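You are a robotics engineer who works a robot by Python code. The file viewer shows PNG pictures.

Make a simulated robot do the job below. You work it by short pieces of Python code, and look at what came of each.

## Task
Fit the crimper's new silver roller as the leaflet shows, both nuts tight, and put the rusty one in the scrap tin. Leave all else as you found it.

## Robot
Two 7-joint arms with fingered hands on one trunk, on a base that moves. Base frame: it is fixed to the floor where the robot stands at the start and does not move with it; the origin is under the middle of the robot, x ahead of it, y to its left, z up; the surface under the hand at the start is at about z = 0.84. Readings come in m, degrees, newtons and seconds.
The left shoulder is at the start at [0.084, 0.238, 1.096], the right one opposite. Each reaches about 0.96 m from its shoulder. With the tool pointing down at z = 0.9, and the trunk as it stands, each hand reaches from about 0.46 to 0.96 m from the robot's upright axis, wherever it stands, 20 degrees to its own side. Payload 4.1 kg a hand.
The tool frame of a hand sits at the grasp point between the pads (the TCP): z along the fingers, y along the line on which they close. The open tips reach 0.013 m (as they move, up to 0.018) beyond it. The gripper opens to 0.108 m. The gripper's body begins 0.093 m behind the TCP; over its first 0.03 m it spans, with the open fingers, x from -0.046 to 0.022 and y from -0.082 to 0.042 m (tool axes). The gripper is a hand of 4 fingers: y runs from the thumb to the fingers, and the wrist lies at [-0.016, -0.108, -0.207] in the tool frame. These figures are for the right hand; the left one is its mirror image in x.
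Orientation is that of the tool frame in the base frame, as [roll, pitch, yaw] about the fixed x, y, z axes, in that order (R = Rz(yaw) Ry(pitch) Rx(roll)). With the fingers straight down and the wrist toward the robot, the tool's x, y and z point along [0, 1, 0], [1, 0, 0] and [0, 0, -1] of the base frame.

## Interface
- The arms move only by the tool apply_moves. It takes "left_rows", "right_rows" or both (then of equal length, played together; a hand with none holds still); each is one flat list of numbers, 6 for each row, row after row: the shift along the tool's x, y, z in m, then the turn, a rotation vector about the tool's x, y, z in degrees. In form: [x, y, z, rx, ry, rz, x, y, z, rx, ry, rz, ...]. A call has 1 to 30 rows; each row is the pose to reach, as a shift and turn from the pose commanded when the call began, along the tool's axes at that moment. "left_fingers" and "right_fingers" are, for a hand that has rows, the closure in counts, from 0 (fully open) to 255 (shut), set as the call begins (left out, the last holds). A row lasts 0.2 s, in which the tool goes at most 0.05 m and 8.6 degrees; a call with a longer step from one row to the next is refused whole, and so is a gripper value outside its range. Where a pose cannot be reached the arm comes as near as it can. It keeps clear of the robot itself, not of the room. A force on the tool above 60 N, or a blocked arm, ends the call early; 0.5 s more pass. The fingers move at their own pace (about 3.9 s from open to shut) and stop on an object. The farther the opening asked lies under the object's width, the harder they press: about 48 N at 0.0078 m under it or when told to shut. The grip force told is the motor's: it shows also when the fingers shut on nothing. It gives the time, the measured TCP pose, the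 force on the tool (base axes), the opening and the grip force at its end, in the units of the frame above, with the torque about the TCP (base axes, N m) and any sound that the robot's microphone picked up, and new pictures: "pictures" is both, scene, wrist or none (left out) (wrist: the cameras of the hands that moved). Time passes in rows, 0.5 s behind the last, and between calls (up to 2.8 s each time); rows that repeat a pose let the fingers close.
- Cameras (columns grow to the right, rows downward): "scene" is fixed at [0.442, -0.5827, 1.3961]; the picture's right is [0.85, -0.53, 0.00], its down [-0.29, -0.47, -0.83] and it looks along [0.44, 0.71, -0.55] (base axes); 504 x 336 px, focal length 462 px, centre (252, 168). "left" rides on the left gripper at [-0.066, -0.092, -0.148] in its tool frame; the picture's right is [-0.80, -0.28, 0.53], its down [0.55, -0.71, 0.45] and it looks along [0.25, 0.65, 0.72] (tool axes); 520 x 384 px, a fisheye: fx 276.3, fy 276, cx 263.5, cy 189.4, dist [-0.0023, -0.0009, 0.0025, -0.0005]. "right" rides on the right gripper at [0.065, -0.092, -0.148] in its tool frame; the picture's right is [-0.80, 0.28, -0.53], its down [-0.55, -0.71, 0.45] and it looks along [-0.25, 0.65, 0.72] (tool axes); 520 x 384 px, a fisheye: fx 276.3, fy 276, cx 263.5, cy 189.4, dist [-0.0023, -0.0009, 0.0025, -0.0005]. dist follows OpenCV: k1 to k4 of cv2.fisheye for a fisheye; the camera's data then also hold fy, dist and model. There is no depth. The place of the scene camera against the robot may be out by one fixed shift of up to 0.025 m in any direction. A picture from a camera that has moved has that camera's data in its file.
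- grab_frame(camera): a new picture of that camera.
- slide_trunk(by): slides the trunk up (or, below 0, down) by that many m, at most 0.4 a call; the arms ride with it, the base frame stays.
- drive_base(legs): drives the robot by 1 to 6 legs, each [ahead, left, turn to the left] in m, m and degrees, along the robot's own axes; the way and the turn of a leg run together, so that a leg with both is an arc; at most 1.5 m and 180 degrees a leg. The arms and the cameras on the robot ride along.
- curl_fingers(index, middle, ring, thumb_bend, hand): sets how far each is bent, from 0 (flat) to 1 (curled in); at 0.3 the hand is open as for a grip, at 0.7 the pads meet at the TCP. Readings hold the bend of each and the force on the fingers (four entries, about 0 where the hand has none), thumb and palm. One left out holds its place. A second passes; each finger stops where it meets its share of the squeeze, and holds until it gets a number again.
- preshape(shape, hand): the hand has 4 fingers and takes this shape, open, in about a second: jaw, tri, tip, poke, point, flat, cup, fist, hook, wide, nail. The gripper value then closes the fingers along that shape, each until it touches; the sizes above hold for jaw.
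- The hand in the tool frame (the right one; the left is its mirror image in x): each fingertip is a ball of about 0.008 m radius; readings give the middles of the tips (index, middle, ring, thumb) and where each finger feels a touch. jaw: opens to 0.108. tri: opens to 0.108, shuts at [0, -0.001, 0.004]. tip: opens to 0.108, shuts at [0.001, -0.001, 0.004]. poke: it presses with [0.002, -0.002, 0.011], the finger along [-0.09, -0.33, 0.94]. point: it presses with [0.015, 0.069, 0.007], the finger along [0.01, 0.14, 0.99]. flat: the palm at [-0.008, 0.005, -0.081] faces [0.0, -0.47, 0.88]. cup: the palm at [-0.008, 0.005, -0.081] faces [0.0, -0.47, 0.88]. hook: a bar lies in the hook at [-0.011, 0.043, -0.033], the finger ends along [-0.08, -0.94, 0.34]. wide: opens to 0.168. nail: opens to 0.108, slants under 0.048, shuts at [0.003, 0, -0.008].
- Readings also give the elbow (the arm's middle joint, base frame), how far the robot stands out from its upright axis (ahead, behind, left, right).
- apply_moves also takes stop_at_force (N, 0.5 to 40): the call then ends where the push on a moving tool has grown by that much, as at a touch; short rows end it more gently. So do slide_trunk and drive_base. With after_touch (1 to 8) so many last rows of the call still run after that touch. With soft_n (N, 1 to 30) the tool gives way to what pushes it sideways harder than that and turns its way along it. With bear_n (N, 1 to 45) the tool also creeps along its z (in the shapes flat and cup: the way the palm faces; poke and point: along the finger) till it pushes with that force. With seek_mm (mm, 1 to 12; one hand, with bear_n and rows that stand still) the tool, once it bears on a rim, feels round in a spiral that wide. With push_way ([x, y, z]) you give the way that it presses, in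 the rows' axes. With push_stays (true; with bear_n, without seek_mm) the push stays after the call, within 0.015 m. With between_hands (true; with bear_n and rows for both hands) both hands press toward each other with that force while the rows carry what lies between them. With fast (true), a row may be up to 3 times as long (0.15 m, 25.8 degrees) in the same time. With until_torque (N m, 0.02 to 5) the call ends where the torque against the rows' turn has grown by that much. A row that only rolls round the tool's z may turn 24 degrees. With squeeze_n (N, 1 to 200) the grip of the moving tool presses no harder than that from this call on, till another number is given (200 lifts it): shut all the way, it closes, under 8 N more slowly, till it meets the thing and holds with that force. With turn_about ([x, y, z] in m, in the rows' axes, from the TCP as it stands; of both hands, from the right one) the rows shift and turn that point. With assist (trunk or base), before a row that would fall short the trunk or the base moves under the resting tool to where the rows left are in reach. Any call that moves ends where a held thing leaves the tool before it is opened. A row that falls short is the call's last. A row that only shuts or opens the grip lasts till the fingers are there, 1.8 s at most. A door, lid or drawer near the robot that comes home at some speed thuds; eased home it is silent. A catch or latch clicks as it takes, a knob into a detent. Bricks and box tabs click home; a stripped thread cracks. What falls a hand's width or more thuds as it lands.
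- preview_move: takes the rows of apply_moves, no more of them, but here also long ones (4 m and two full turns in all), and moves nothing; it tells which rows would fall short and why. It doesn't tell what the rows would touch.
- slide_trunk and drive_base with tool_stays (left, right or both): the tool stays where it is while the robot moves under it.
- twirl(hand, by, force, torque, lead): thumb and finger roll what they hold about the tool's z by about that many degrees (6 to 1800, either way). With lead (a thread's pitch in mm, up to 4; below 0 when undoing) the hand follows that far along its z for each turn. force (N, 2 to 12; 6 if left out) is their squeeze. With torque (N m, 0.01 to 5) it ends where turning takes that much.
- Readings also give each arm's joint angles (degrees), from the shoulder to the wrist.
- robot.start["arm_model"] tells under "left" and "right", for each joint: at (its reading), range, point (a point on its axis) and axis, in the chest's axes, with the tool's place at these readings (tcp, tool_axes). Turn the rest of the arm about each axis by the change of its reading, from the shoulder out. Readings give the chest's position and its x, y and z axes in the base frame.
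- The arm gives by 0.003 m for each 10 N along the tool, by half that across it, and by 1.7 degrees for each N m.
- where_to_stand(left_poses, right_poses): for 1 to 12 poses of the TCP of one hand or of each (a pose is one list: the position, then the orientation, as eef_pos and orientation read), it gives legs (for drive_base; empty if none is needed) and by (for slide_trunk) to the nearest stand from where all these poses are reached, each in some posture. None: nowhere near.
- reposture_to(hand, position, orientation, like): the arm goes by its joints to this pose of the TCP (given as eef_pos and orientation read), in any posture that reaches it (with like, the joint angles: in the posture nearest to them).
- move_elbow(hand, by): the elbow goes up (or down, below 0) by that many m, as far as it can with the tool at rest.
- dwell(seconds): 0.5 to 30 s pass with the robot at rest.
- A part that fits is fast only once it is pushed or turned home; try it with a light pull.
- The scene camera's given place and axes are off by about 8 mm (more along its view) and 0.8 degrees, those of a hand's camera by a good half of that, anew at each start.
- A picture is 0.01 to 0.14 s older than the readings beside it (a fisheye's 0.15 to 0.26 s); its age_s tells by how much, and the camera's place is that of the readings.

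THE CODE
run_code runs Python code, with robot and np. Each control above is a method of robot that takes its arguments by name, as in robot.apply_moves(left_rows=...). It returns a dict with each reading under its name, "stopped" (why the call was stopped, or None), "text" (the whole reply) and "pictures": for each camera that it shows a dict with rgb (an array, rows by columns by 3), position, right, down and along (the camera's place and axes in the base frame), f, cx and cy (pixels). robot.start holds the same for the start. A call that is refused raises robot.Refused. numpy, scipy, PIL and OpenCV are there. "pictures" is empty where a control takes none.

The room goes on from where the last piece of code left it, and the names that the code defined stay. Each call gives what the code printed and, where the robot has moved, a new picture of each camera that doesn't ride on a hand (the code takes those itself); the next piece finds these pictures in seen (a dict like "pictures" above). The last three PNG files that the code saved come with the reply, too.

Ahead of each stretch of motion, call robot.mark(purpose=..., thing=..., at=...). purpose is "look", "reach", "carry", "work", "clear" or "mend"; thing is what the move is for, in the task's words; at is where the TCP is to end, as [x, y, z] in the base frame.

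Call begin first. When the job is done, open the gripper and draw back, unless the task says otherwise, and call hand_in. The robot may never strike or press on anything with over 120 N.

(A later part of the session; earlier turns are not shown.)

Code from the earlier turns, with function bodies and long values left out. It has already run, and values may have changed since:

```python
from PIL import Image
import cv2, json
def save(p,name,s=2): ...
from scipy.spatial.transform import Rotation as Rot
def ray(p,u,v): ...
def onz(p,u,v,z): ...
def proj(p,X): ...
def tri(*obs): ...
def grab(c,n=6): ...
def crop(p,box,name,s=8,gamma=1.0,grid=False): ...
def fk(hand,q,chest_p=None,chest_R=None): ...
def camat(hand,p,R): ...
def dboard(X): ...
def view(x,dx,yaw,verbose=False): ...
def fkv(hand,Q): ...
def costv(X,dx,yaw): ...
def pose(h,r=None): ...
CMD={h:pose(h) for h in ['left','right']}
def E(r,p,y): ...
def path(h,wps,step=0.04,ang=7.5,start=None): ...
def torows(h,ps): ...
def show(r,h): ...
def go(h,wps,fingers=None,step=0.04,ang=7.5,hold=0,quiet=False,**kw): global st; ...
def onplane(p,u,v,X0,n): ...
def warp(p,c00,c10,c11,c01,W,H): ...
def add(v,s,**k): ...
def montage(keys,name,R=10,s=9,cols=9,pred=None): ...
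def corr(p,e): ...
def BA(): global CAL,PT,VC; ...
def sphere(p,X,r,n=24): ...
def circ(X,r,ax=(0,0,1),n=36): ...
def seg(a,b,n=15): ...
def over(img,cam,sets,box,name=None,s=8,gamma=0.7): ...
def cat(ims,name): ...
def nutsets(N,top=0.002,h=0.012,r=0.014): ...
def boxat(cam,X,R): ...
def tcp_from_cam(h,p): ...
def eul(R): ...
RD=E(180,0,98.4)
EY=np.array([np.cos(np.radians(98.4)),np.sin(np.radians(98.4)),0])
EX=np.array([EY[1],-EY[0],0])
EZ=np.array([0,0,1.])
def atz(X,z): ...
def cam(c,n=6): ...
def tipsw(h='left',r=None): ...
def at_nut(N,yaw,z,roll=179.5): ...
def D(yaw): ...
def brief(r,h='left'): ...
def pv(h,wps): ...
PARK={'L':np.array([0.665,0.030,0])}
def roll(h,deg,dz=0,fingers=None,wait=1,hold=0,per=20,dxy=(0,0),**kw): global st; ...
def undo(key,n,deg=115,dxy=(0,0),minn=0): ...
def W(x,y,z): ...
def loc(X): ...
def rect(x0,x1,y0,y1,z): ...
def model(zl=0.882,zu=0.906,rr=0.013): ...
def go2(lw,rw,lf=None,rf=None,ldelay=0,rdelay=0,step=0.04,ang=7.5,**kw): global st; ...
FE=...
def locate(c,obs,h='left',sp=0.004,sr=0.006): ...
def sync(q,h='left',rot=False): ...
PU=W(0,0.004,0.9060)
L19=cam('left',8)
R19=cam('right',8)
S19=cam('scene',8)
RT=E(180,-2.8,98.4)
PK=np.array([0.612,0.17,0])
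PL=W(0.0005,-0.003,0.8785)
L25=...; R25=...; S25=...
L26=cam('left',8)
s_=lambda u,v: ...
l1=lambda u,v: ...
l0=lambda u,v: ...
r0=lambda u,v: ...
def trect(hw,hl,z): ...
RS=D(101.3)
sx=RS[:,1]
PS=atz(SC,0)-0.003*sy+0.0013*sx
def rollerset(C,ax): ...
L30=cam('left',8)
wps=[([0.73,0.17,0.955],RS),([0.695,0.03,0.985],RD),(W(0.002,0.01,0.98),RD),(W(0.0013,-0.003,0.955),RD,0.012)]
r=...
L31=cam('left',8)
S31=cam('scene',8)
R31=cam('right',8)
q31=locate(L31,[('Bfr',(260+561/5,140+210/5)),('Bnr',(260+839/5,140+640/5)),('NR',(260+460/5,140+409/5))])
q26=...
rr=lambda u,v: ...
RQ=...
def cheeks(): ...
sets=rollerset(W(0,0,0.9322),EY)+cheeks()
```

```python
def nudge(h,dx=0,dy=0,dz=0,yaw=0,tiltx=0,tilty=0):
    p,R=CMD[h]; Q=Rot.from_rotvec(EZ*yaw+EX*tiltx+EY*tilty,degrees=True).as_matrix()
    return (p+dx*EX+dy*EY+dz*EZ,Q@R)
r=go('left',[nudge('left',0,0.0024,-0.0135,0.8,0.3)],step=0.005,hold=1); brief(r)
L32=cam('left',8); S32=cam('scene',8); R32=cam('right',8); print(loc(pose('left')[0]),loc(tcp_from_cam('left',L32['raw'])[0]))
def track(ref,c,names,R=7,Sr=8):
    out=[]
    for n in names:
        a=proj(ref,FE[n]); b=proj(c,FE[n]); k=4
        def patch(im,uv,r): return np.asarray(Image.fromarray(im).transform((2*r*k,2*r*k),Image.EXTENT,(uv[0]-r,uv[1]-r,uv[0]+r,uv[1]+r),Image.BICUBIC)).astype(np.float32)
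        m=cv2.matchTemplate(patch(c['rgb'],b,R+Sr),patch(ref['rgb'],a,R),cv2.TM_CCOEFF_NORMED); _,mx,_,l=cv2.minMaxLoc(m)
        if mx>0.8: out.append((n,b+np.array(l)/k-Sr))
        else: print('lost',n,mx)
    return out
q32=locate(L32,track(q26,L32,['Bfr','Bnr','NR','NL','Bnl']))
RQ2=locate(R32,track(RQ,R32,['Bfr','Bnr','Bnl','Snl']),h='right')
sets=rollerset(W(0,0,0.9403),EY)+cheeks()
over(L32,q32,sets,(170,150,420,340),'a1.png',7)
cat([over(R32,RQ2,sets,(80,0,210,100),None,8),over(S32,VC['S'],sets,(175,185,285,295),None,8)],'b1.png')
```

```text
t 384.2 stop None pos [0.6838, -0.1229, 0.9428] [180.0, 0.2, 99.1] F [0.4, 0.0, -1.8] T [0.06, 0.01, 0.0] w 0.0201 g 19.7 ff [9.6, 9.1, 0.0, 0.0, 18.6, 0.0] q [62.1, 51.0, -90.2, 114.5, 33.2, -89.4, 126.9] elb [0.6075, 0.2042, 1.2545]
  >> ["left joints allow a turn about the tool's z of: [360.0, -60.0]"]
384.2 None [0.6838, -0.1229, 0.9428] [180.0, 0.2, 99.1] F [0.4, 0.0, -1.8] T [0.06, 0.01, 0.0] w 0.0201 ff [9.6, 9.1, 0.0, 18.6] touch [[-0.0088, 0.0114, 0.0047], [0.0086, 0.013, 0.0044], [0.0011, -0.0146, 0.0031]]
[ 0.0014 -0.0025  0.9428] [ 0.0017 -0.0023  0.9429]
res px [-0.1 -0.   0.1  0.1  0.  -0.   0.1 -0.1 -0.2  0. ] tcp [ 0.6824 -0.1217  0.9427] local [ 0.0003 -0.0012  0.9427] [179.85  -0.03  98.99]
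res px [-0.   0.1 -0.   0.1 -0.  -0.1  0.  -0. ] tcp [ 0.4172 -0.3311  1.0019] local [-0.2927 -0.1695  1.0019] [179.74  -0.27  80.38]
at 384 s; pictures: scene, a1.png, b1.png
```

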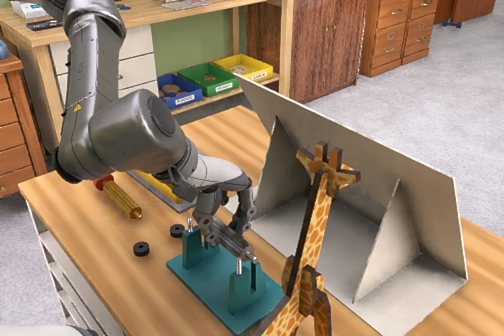

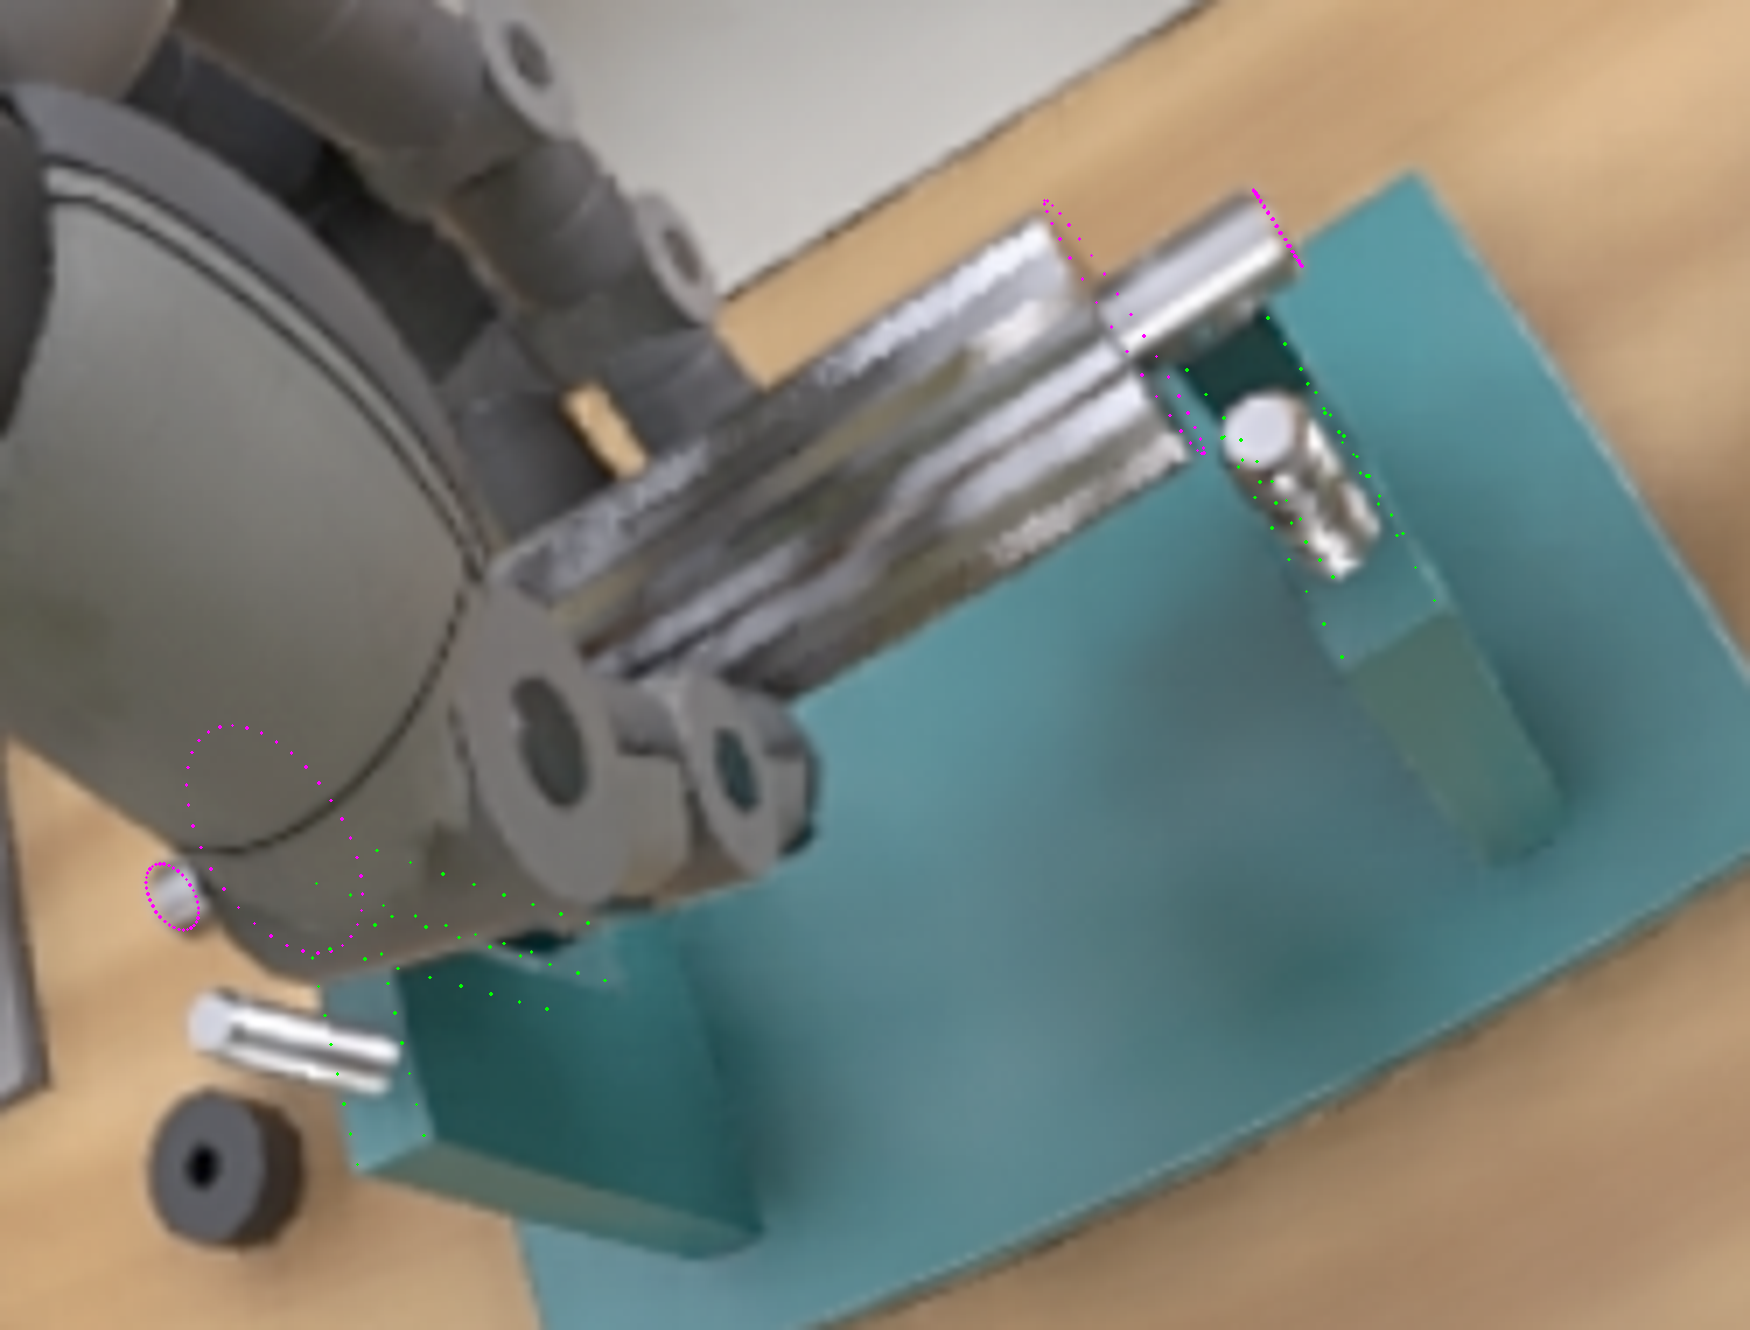

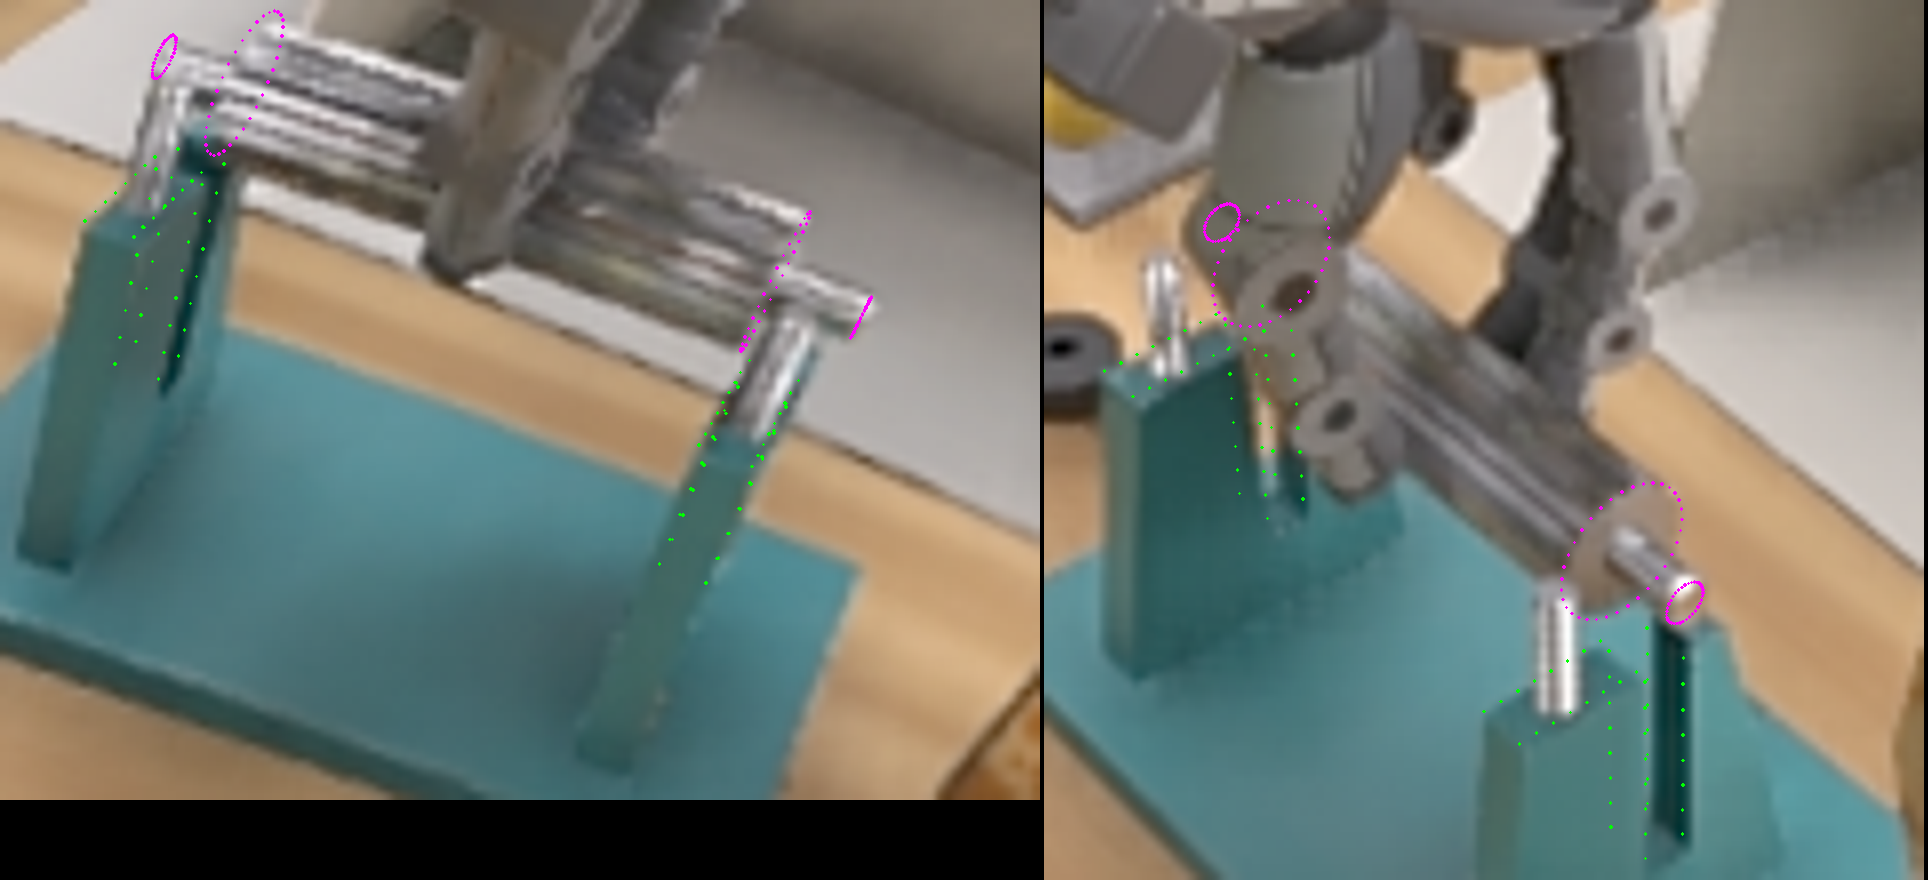

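```python
a=nudge('left',0.0005,0,-0.006); b=nudge('left',0.0005,0,-0.06); c=nudge('left',0.0005,0,-0.069)
r=go('left',[a+(0.003,),b+(0.005,),c+(0.002,)],stop_at_force=5); brief(r); print(loc(pose('left')[0]))
L33=cam('left',6); S33=cam('scene',8); R33=cam('right',6)
cat([over(L33,L33,[],(260,90,450,290),None,5),over(L25,L25,[],(260,90,450,290),None,5)],'a1.png')
cat([over(S33,S33,[],(190,225,285,315),None,8),over(S25,S25,[],(190,225,285,315),None,8)],'b1.png')
cat([over(R33,R33,[],(70,0,195,110),None,7),over(R25,R25,[],(70,0,195,110),None,7)],'c1.png')
```

```text
t 388.6 stop stopped in row 19 (left hand): the force on the tool changed by as much as was asked; the commanded pose now lies on the row's line, as far along as the tool got pos [0.6846, -0.1226, 0.8787] [180.0, 0.2, 99.1] F [-1.6, -0.7, -1.3] T [0.04, 0.03, 0.02] w 0.0195 g 19.8 ff [9.6, 8.9, 0.1, 0.0, 19.6, 0.1] q [57.6, 47.1, -92.7, 107.0, 28.0, -84.8, 128.0] elb [0.5956, 0.1941, 1.2154]
  >> ["left joints allow a turn about the tool's z of: [360.0, -70.0]", "stopped in row 19 (left hand): the force on the tool changed by as much as was asked; the commanded pose now lies on the row's line, as far along as the tool got"]
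388.6 stopped in row 19 (left hand): the force on the tool changed by as much as was asked; the commanded pose now lies on the row's line, as far along as the tool got [0.6846, -0.1226, 0.8787] [180.0, 0.2, 99.1] F [-1.6, -0.7, -1.3] T [0.04, 0.03, 0.02] w 0.0195 ff [9.6, 8.9, 0.1, 19.6] touch [[-0.0101, 0.0121, 0.0037], [0.0098, 0.0121, 0.0049], [0.0006, -0.0159, 0.0024]]
[ 0.0023 -0.0024  0.8787]
at 389 s; pictures: scene, a1.png, b1.png, c1.png
```

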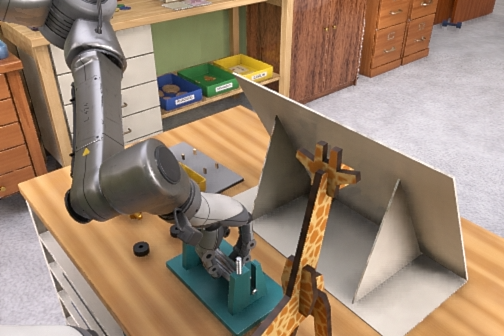

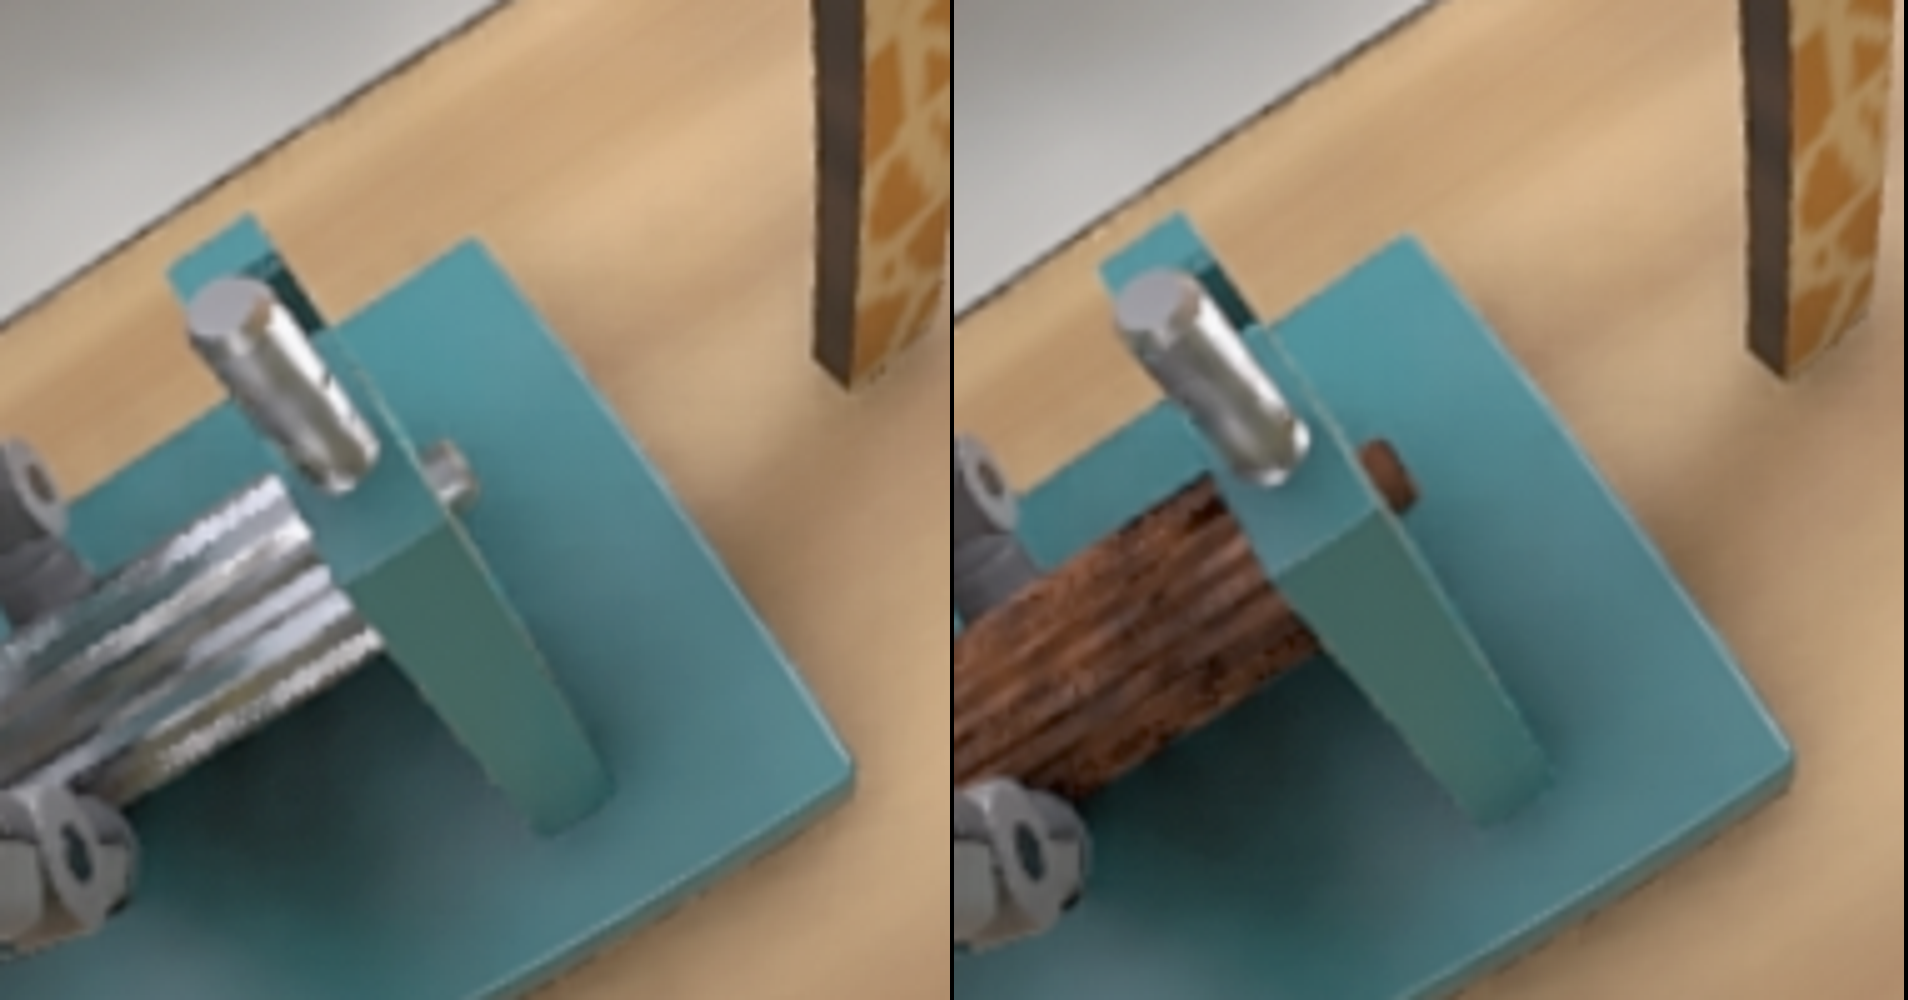

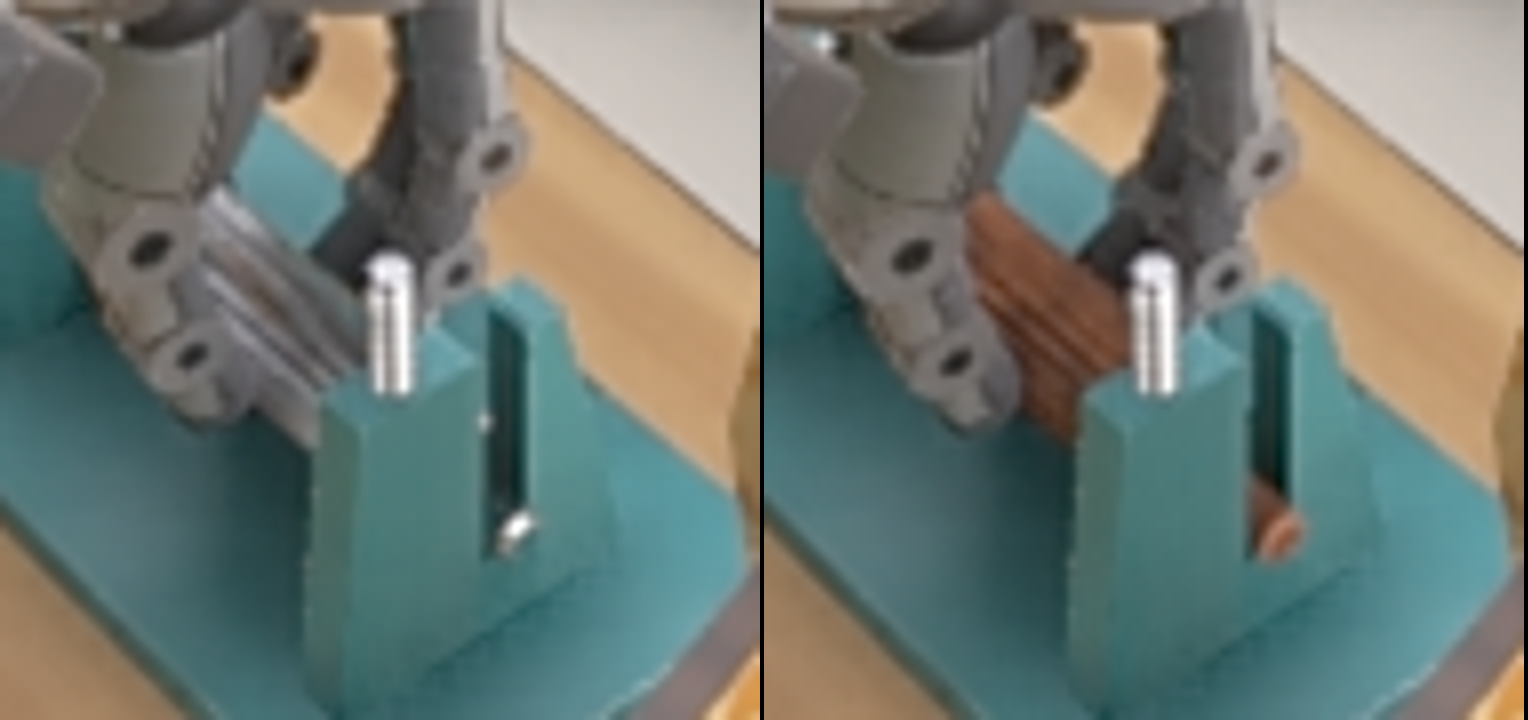

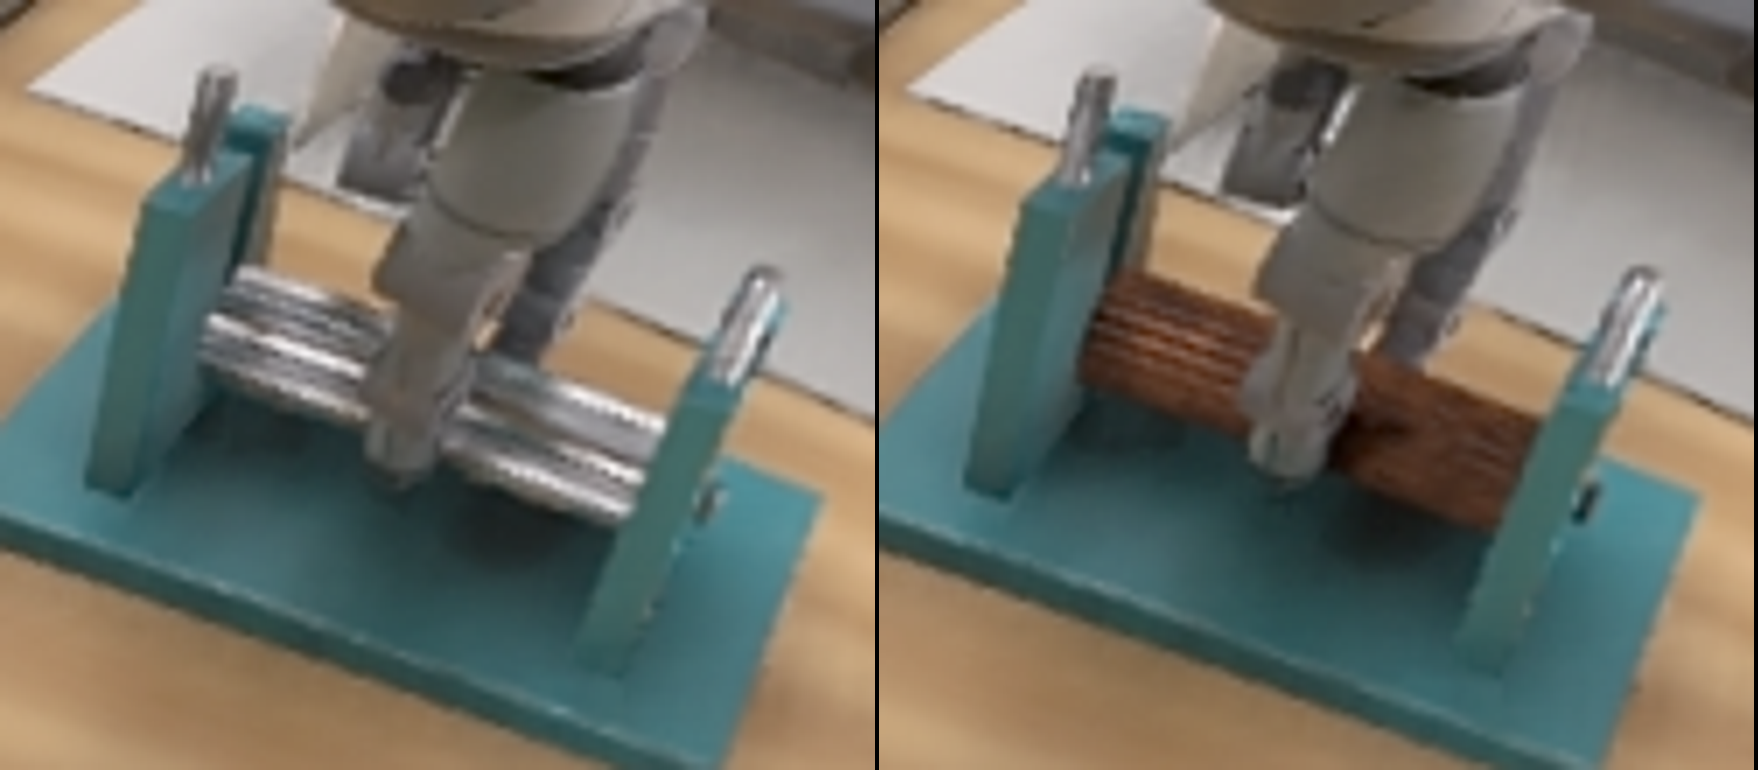

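```python
CMD['left']=(W(0.0015,-0.0015,0.8787),E(179.95,0.1,99.05))
robot.mark(purpose='clear',thing='new silver roller',at=list(W(0,-0.002,0.97)))
r=go('left',[nudge('left',0,0,-0.0008)],fingers=150,hold=3,quiet=True); brief(r)
wps=[(W(0.001,-0.002,0.92),RD,0.02),(W(0,0.005,0.98),RD,0.03),([0.64,0.06,0.98],RD),(atz(PK,0.92),RT),(atz(PK,0.893),RT,0.015)]
if pv('left',wps):
    robot.mark(purpose='reach',thing='brass roller',at=list(atz(PK,0.86)))
    r=go('left',wps,fingers=145,hold=1)
L34=cam('left',8); S34=cam('scene',8); R34=cam('right',6); print(tcp_from_cam('left',L34['raw'])[0],PARK['Bpose'][1][0])
pb=np.array([0.6112,0.1708,0.8595]); Rb=E(180,-2.9,98.75); Cb=pb+Rb@np.array([-0.004,-0.0013,0.0037])
sets=rollerset(Cb,Rb[:,0])+[np.vstack([circ(Cb+Rb[:,0]*y,0.02,Rb[:,0]) for y in (0.071,0.083)])]
cat([over(L34,L34,sets,(170,150,420,350),None,4),over(S34,S34,[],(175,205,285,315),None,8)],'a1.png')
```

```text
390.9 None [0.6849, -0.1209, 0.8768] [180.0, 0.2, 99.1] F [0.28, -0.08, 0.03] T [0.04, 0.0, 0.03] w 0.0452 ff [0.0, 0.0, 0.0, 0.1] touch []
t 395.7 stop None pos [0.6114, 0.1694, 0.8928] [179.9, -3.0, 98.7] F [-0.7, -0.2, 0.0] T [-0.02, 0.01, -0.03] w 0.0464 g 0.0 ff [0.0, 0.0, 0.0, 0.1, 0.1, 0.1] q [38.7, 84.6, -99.5, 132.5, 3.8, -73.7, 131.9] elb [0.5096, 0.428, 1.3065]
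  >> ["left joints allow a turn about the tool's z of: [360.0, -60.0]"]
[0.6103 0.1695 0.8923] [0.612  0.1716 0.8599]
at 396 s; pictures: scene, a1.png
```

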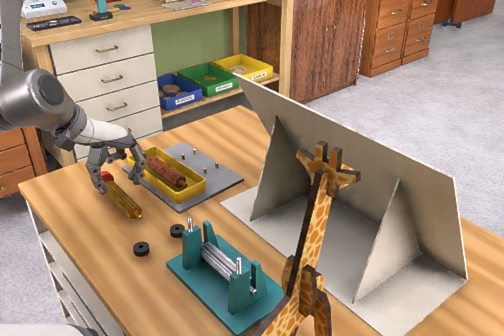

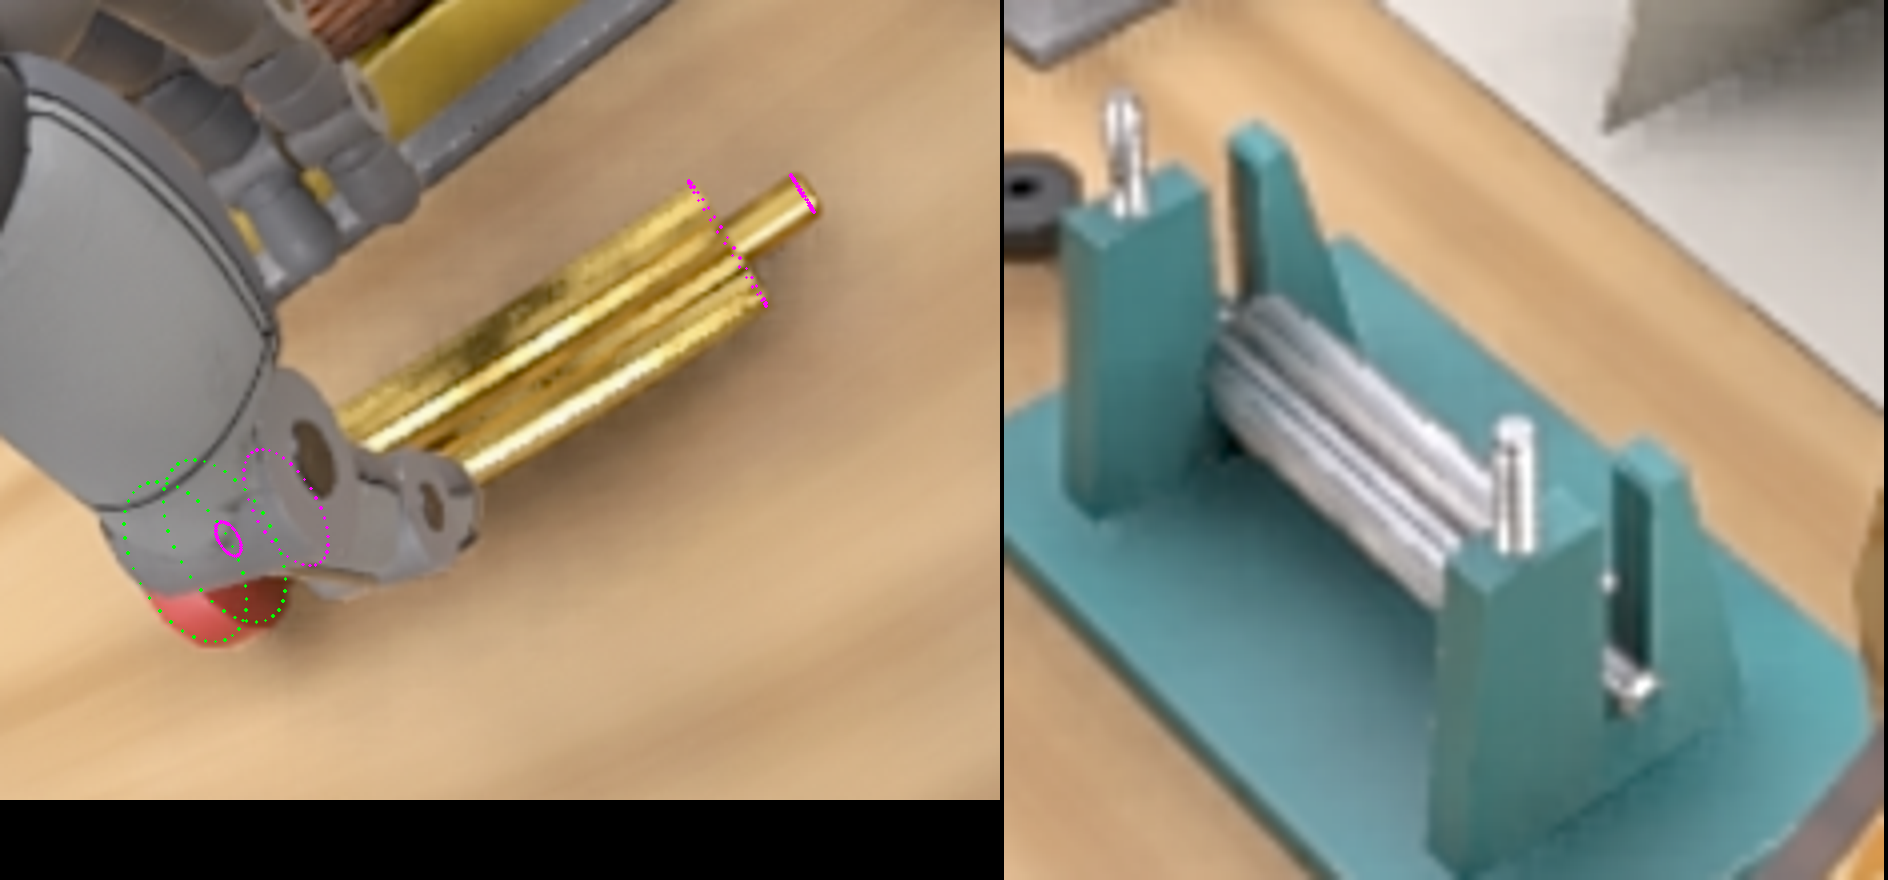

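```python
r=go('left',[(atz(PK+[0.0006,0.0012,0],0.860),RT)],step=0.009,quiet=True)
r=roll('left',0,fingers=255,wait=1,hold=2,squeeze_n=20); brief(r)
if 0.016<r['left_grip_width']<0.032:
    robot.mark(purpose='carry',thing='brass roller',at=list(PU))
    wps=[(atz(PK,0.89),RT,0.015),([0.63,0.12,0.965],RD),([0.668,-0.04,0.985],RD),(W(0.001,0.012,0.98),RD,0.03),(W(0.001,0.004,0.953),RD,0.01)]
    if pv('left',wps): r=go('left',wps,step=0.035,hold=1); brief(r)
L35=cam('left',8); S35=cam('scene',8); R35=cam('right',8); print(loc(pose('left')[0]),loc(tcp_from_cam('left',L35['raw'])[0]))
q35=locate(L35,track(q31,L35,['Bfr','Bnr','NR','NL','Bnl']))
RQ2=locate(R35,track(RQ,R35,['Bfr','Bnr','Bnl','Snl']),h='right')
sets=rollerset(W(0,0,q35['tcp'][0][2]-0.0037),EY)+cheeks()
over(L35,q35,sets,(170,150,420,340),'a1.png',7)
cat([over(R35,RQ2,sets,(80,0,210,100),None,8),over(S35,VC['S'],sets,(175,185,285,295),None,8)],'b1.png')
```

```text
399.4 None [0.612, 0.1698, 0.8596] [-180.0, -3.0, 98.8] F [-0.24, 0.12, 0.01] T [0.01, -0.03, 0.02] w 0.0207 ff [10.9, 7.8, 0.1, 18.7] touch [[-0.0097, 0.0118, 0.0034], [0.0105, 0.0121, 0.005], [0.0009, -0.0153, 0.0028]]
t 403.5 stop None pos [0.6826, -0.1183, 0.9514] [179.8, -0.4, 98.8] F [0.2, 0.0, -2.3] T [-0.03, 0.01, -0.05] w 0.02 g 20.0 ff [10.0, 8.9, 0.0, 0.0, 18.9, 0.0] q [62.2, 51.8, -89.4, 115.9, 33.7, -90.6, 126.0] elb [0.6079, 0.2099, 1.2554]
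  >> ["left joints allow a turn about the tool's z of: [360.0, -60.0]"]
403.5 None [0.6826, -0.1183, 0.9514] [179.8, -0.4, 98.8] F [0.2, 0.0, -2.3] T [-0.03, 0.01, -0.05] w 0.02 ff [10.0, 8.9, 0.0, 18.9] touch [[-0.0099, 0.0115, 0.0041], [0.0094, 0.0116, 0.0041], [0.0003, -0.0152, 0.0025]]
[0.0009 0.0022 0.9514] [-0.0002  0.0023  0.9505]
lost NL 0.6365830898284912
res px [ 0.   0.1 -0.1 -0.   0.1 -0.  -0.1 -0. ] tcp [ 0.6821 -0.1181  0.9514] local [0.0004 0.0024 0.9514] [179.68  -0.53  98.74]
res px [ 0.1  0.1 -0.  -0.  -0.1 -0.  -0.  -0.1] tcp [ 0.4172 -0.3309  1.0012] local [-0.2927 -0.1694  1.0012] [179.61  -0.26  80.34]
at 404 s; pictures: scene, a1.png, b1.png
```

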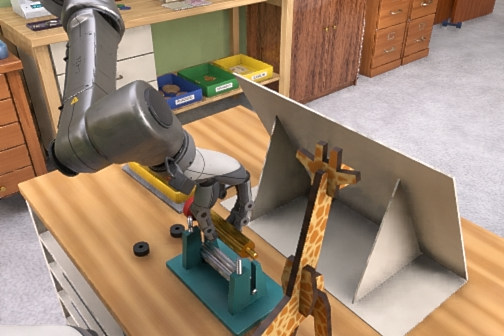

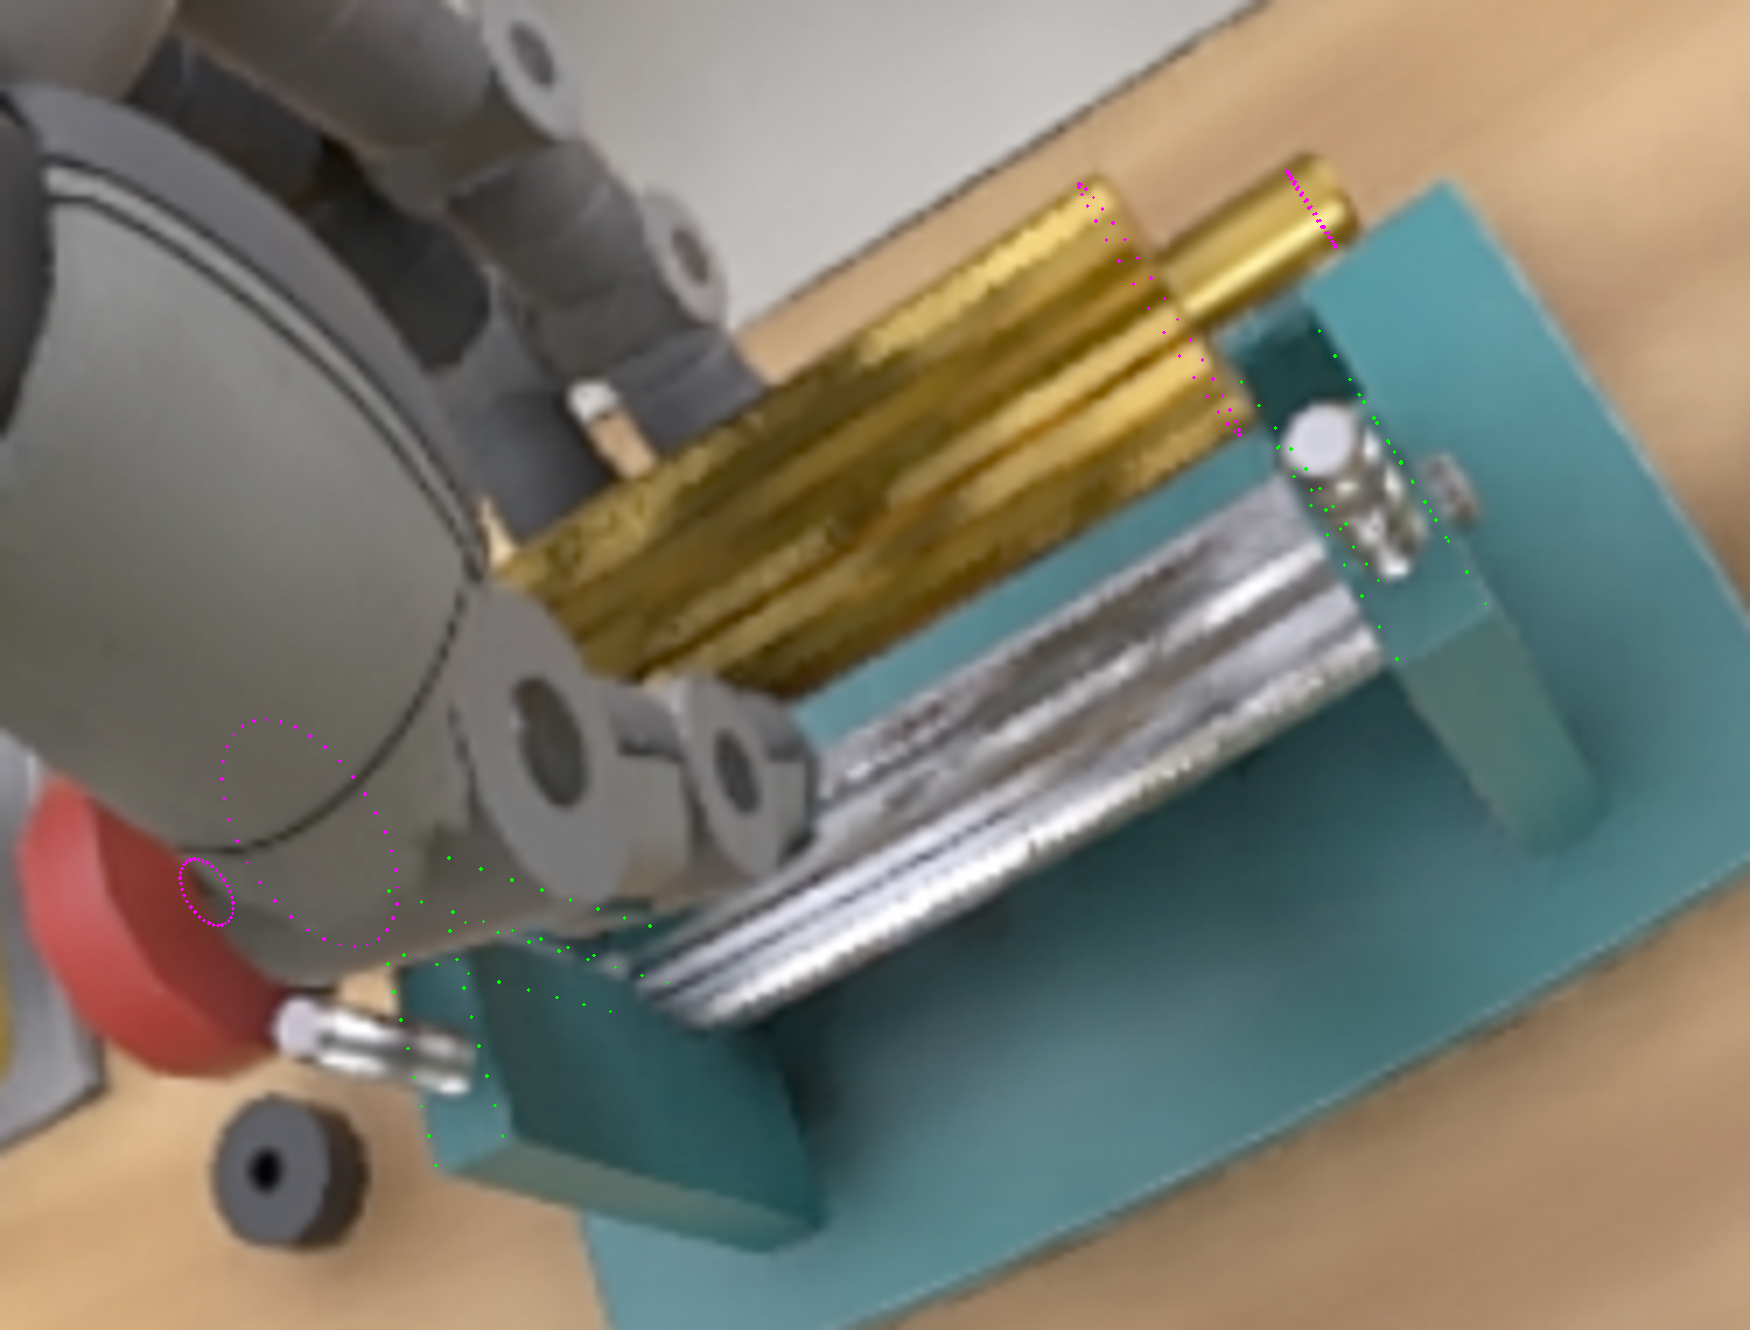

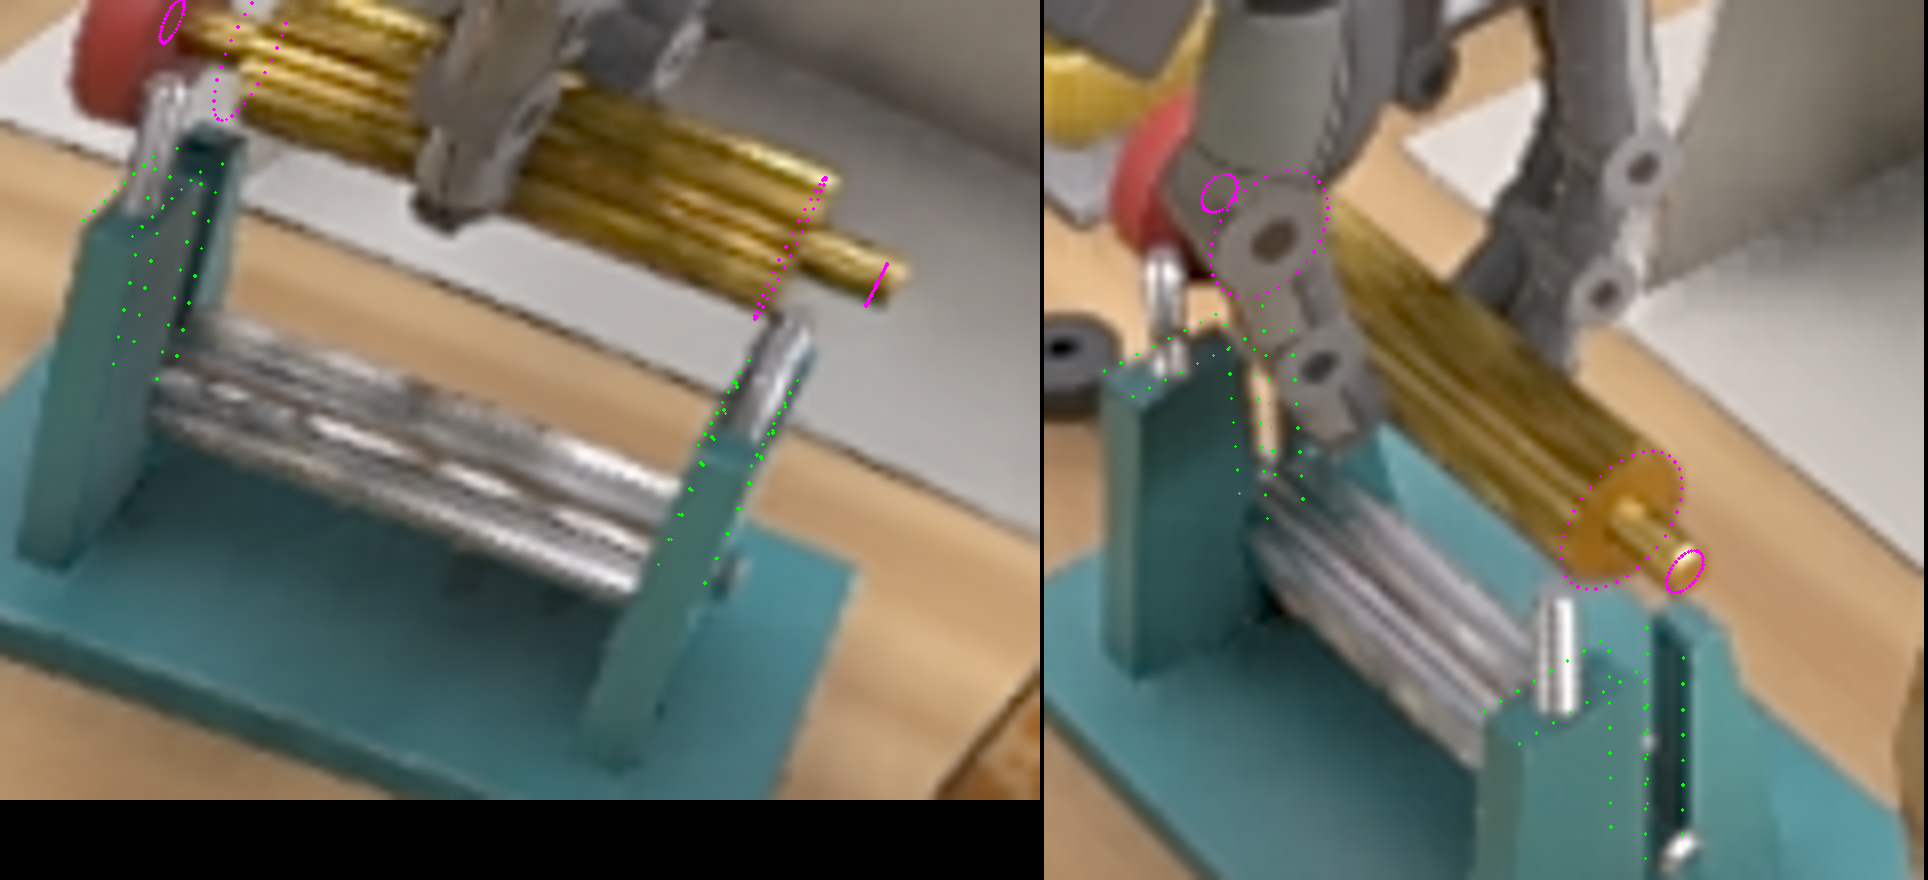

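```python
a=nudge('left',0.0005,0.0024,-0.005); b=nudge('left',0.0005,0.0024,-0.040); c=nudge('left',0.0005,0.0024,-0.049)
r=go('left',[a+(0.002,),b+(0.004,),c+(0.002,)],stop_at_force=5); brief(r); print(loc(pose('left')[0]))
L36=cam('left',6); S36=cam('scene',8); R36=cam('right',6)
cat([over(L36,L36,[],(260,90,450,290),None,5),over(L19,L19,[],(260,90,450,290),None,5)],'a1.png')
cat([over(S36,S36,[],(190,225,285,315),None,8),over(S19,S19,[],(190,225,285,315),None,8)],'b1.png')
cat([over(R36,R36,[],(70,0,195,110),None,7),over(R19,R19,[],(70,0,195,110),None,7)],'c1.png')
```

```text
t 407.7 stop stopped in row 17 (left hand): the force on the tool changed by as much as was asked; the commanded pose now lies on the row's line, as far along as the tool got pos [0.6841, -0.1146, 0.9055] [179.8, -0.4, 98.7] F [-0.4, 0.3, -2.7] T [-0.03, 0.03, 0.03] w 0.0198 g 20.5 ff [10.1, 9.2, 0.1, 0.0, 19.9, 0.1] q [59.0, 49.6, -91.5, 111.2, 29.8, -87.2, 127.0] elb [0.6012, 0.2068, 1.2319]
  >> ["left joints allow a turn about the tool's z of: [360.0, -60.0]", "stopped in row 17 (left hand): the force on the tool changed by as much as was asked; the commanded pose now lies on the row's line, as far along as the tool got"]
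407.7 stopped in row 17 (left hand): the force on the tool changed by as much as was asked; the commanded pose now lies on the row's line, as far along as the tool got [0.6841, -0.1146, 0.9055] [179.8, -0.4, 98.7] F [-0.4, 0.3, -2.7] T [-0.03, 0.03, 0.03] w 0.0198 ff [10.1, 9.2, 0.1, 19.9] touch [[-0.0103, 0.0123, 0.0041], [0.0094, 0.0121, 0.0043], [0.0009, -0.0148, 0.0029]]
[0.003  0.0056 0.9055]
at 408 s; pictures: scene, a1.png, b1.png, c1.png
```

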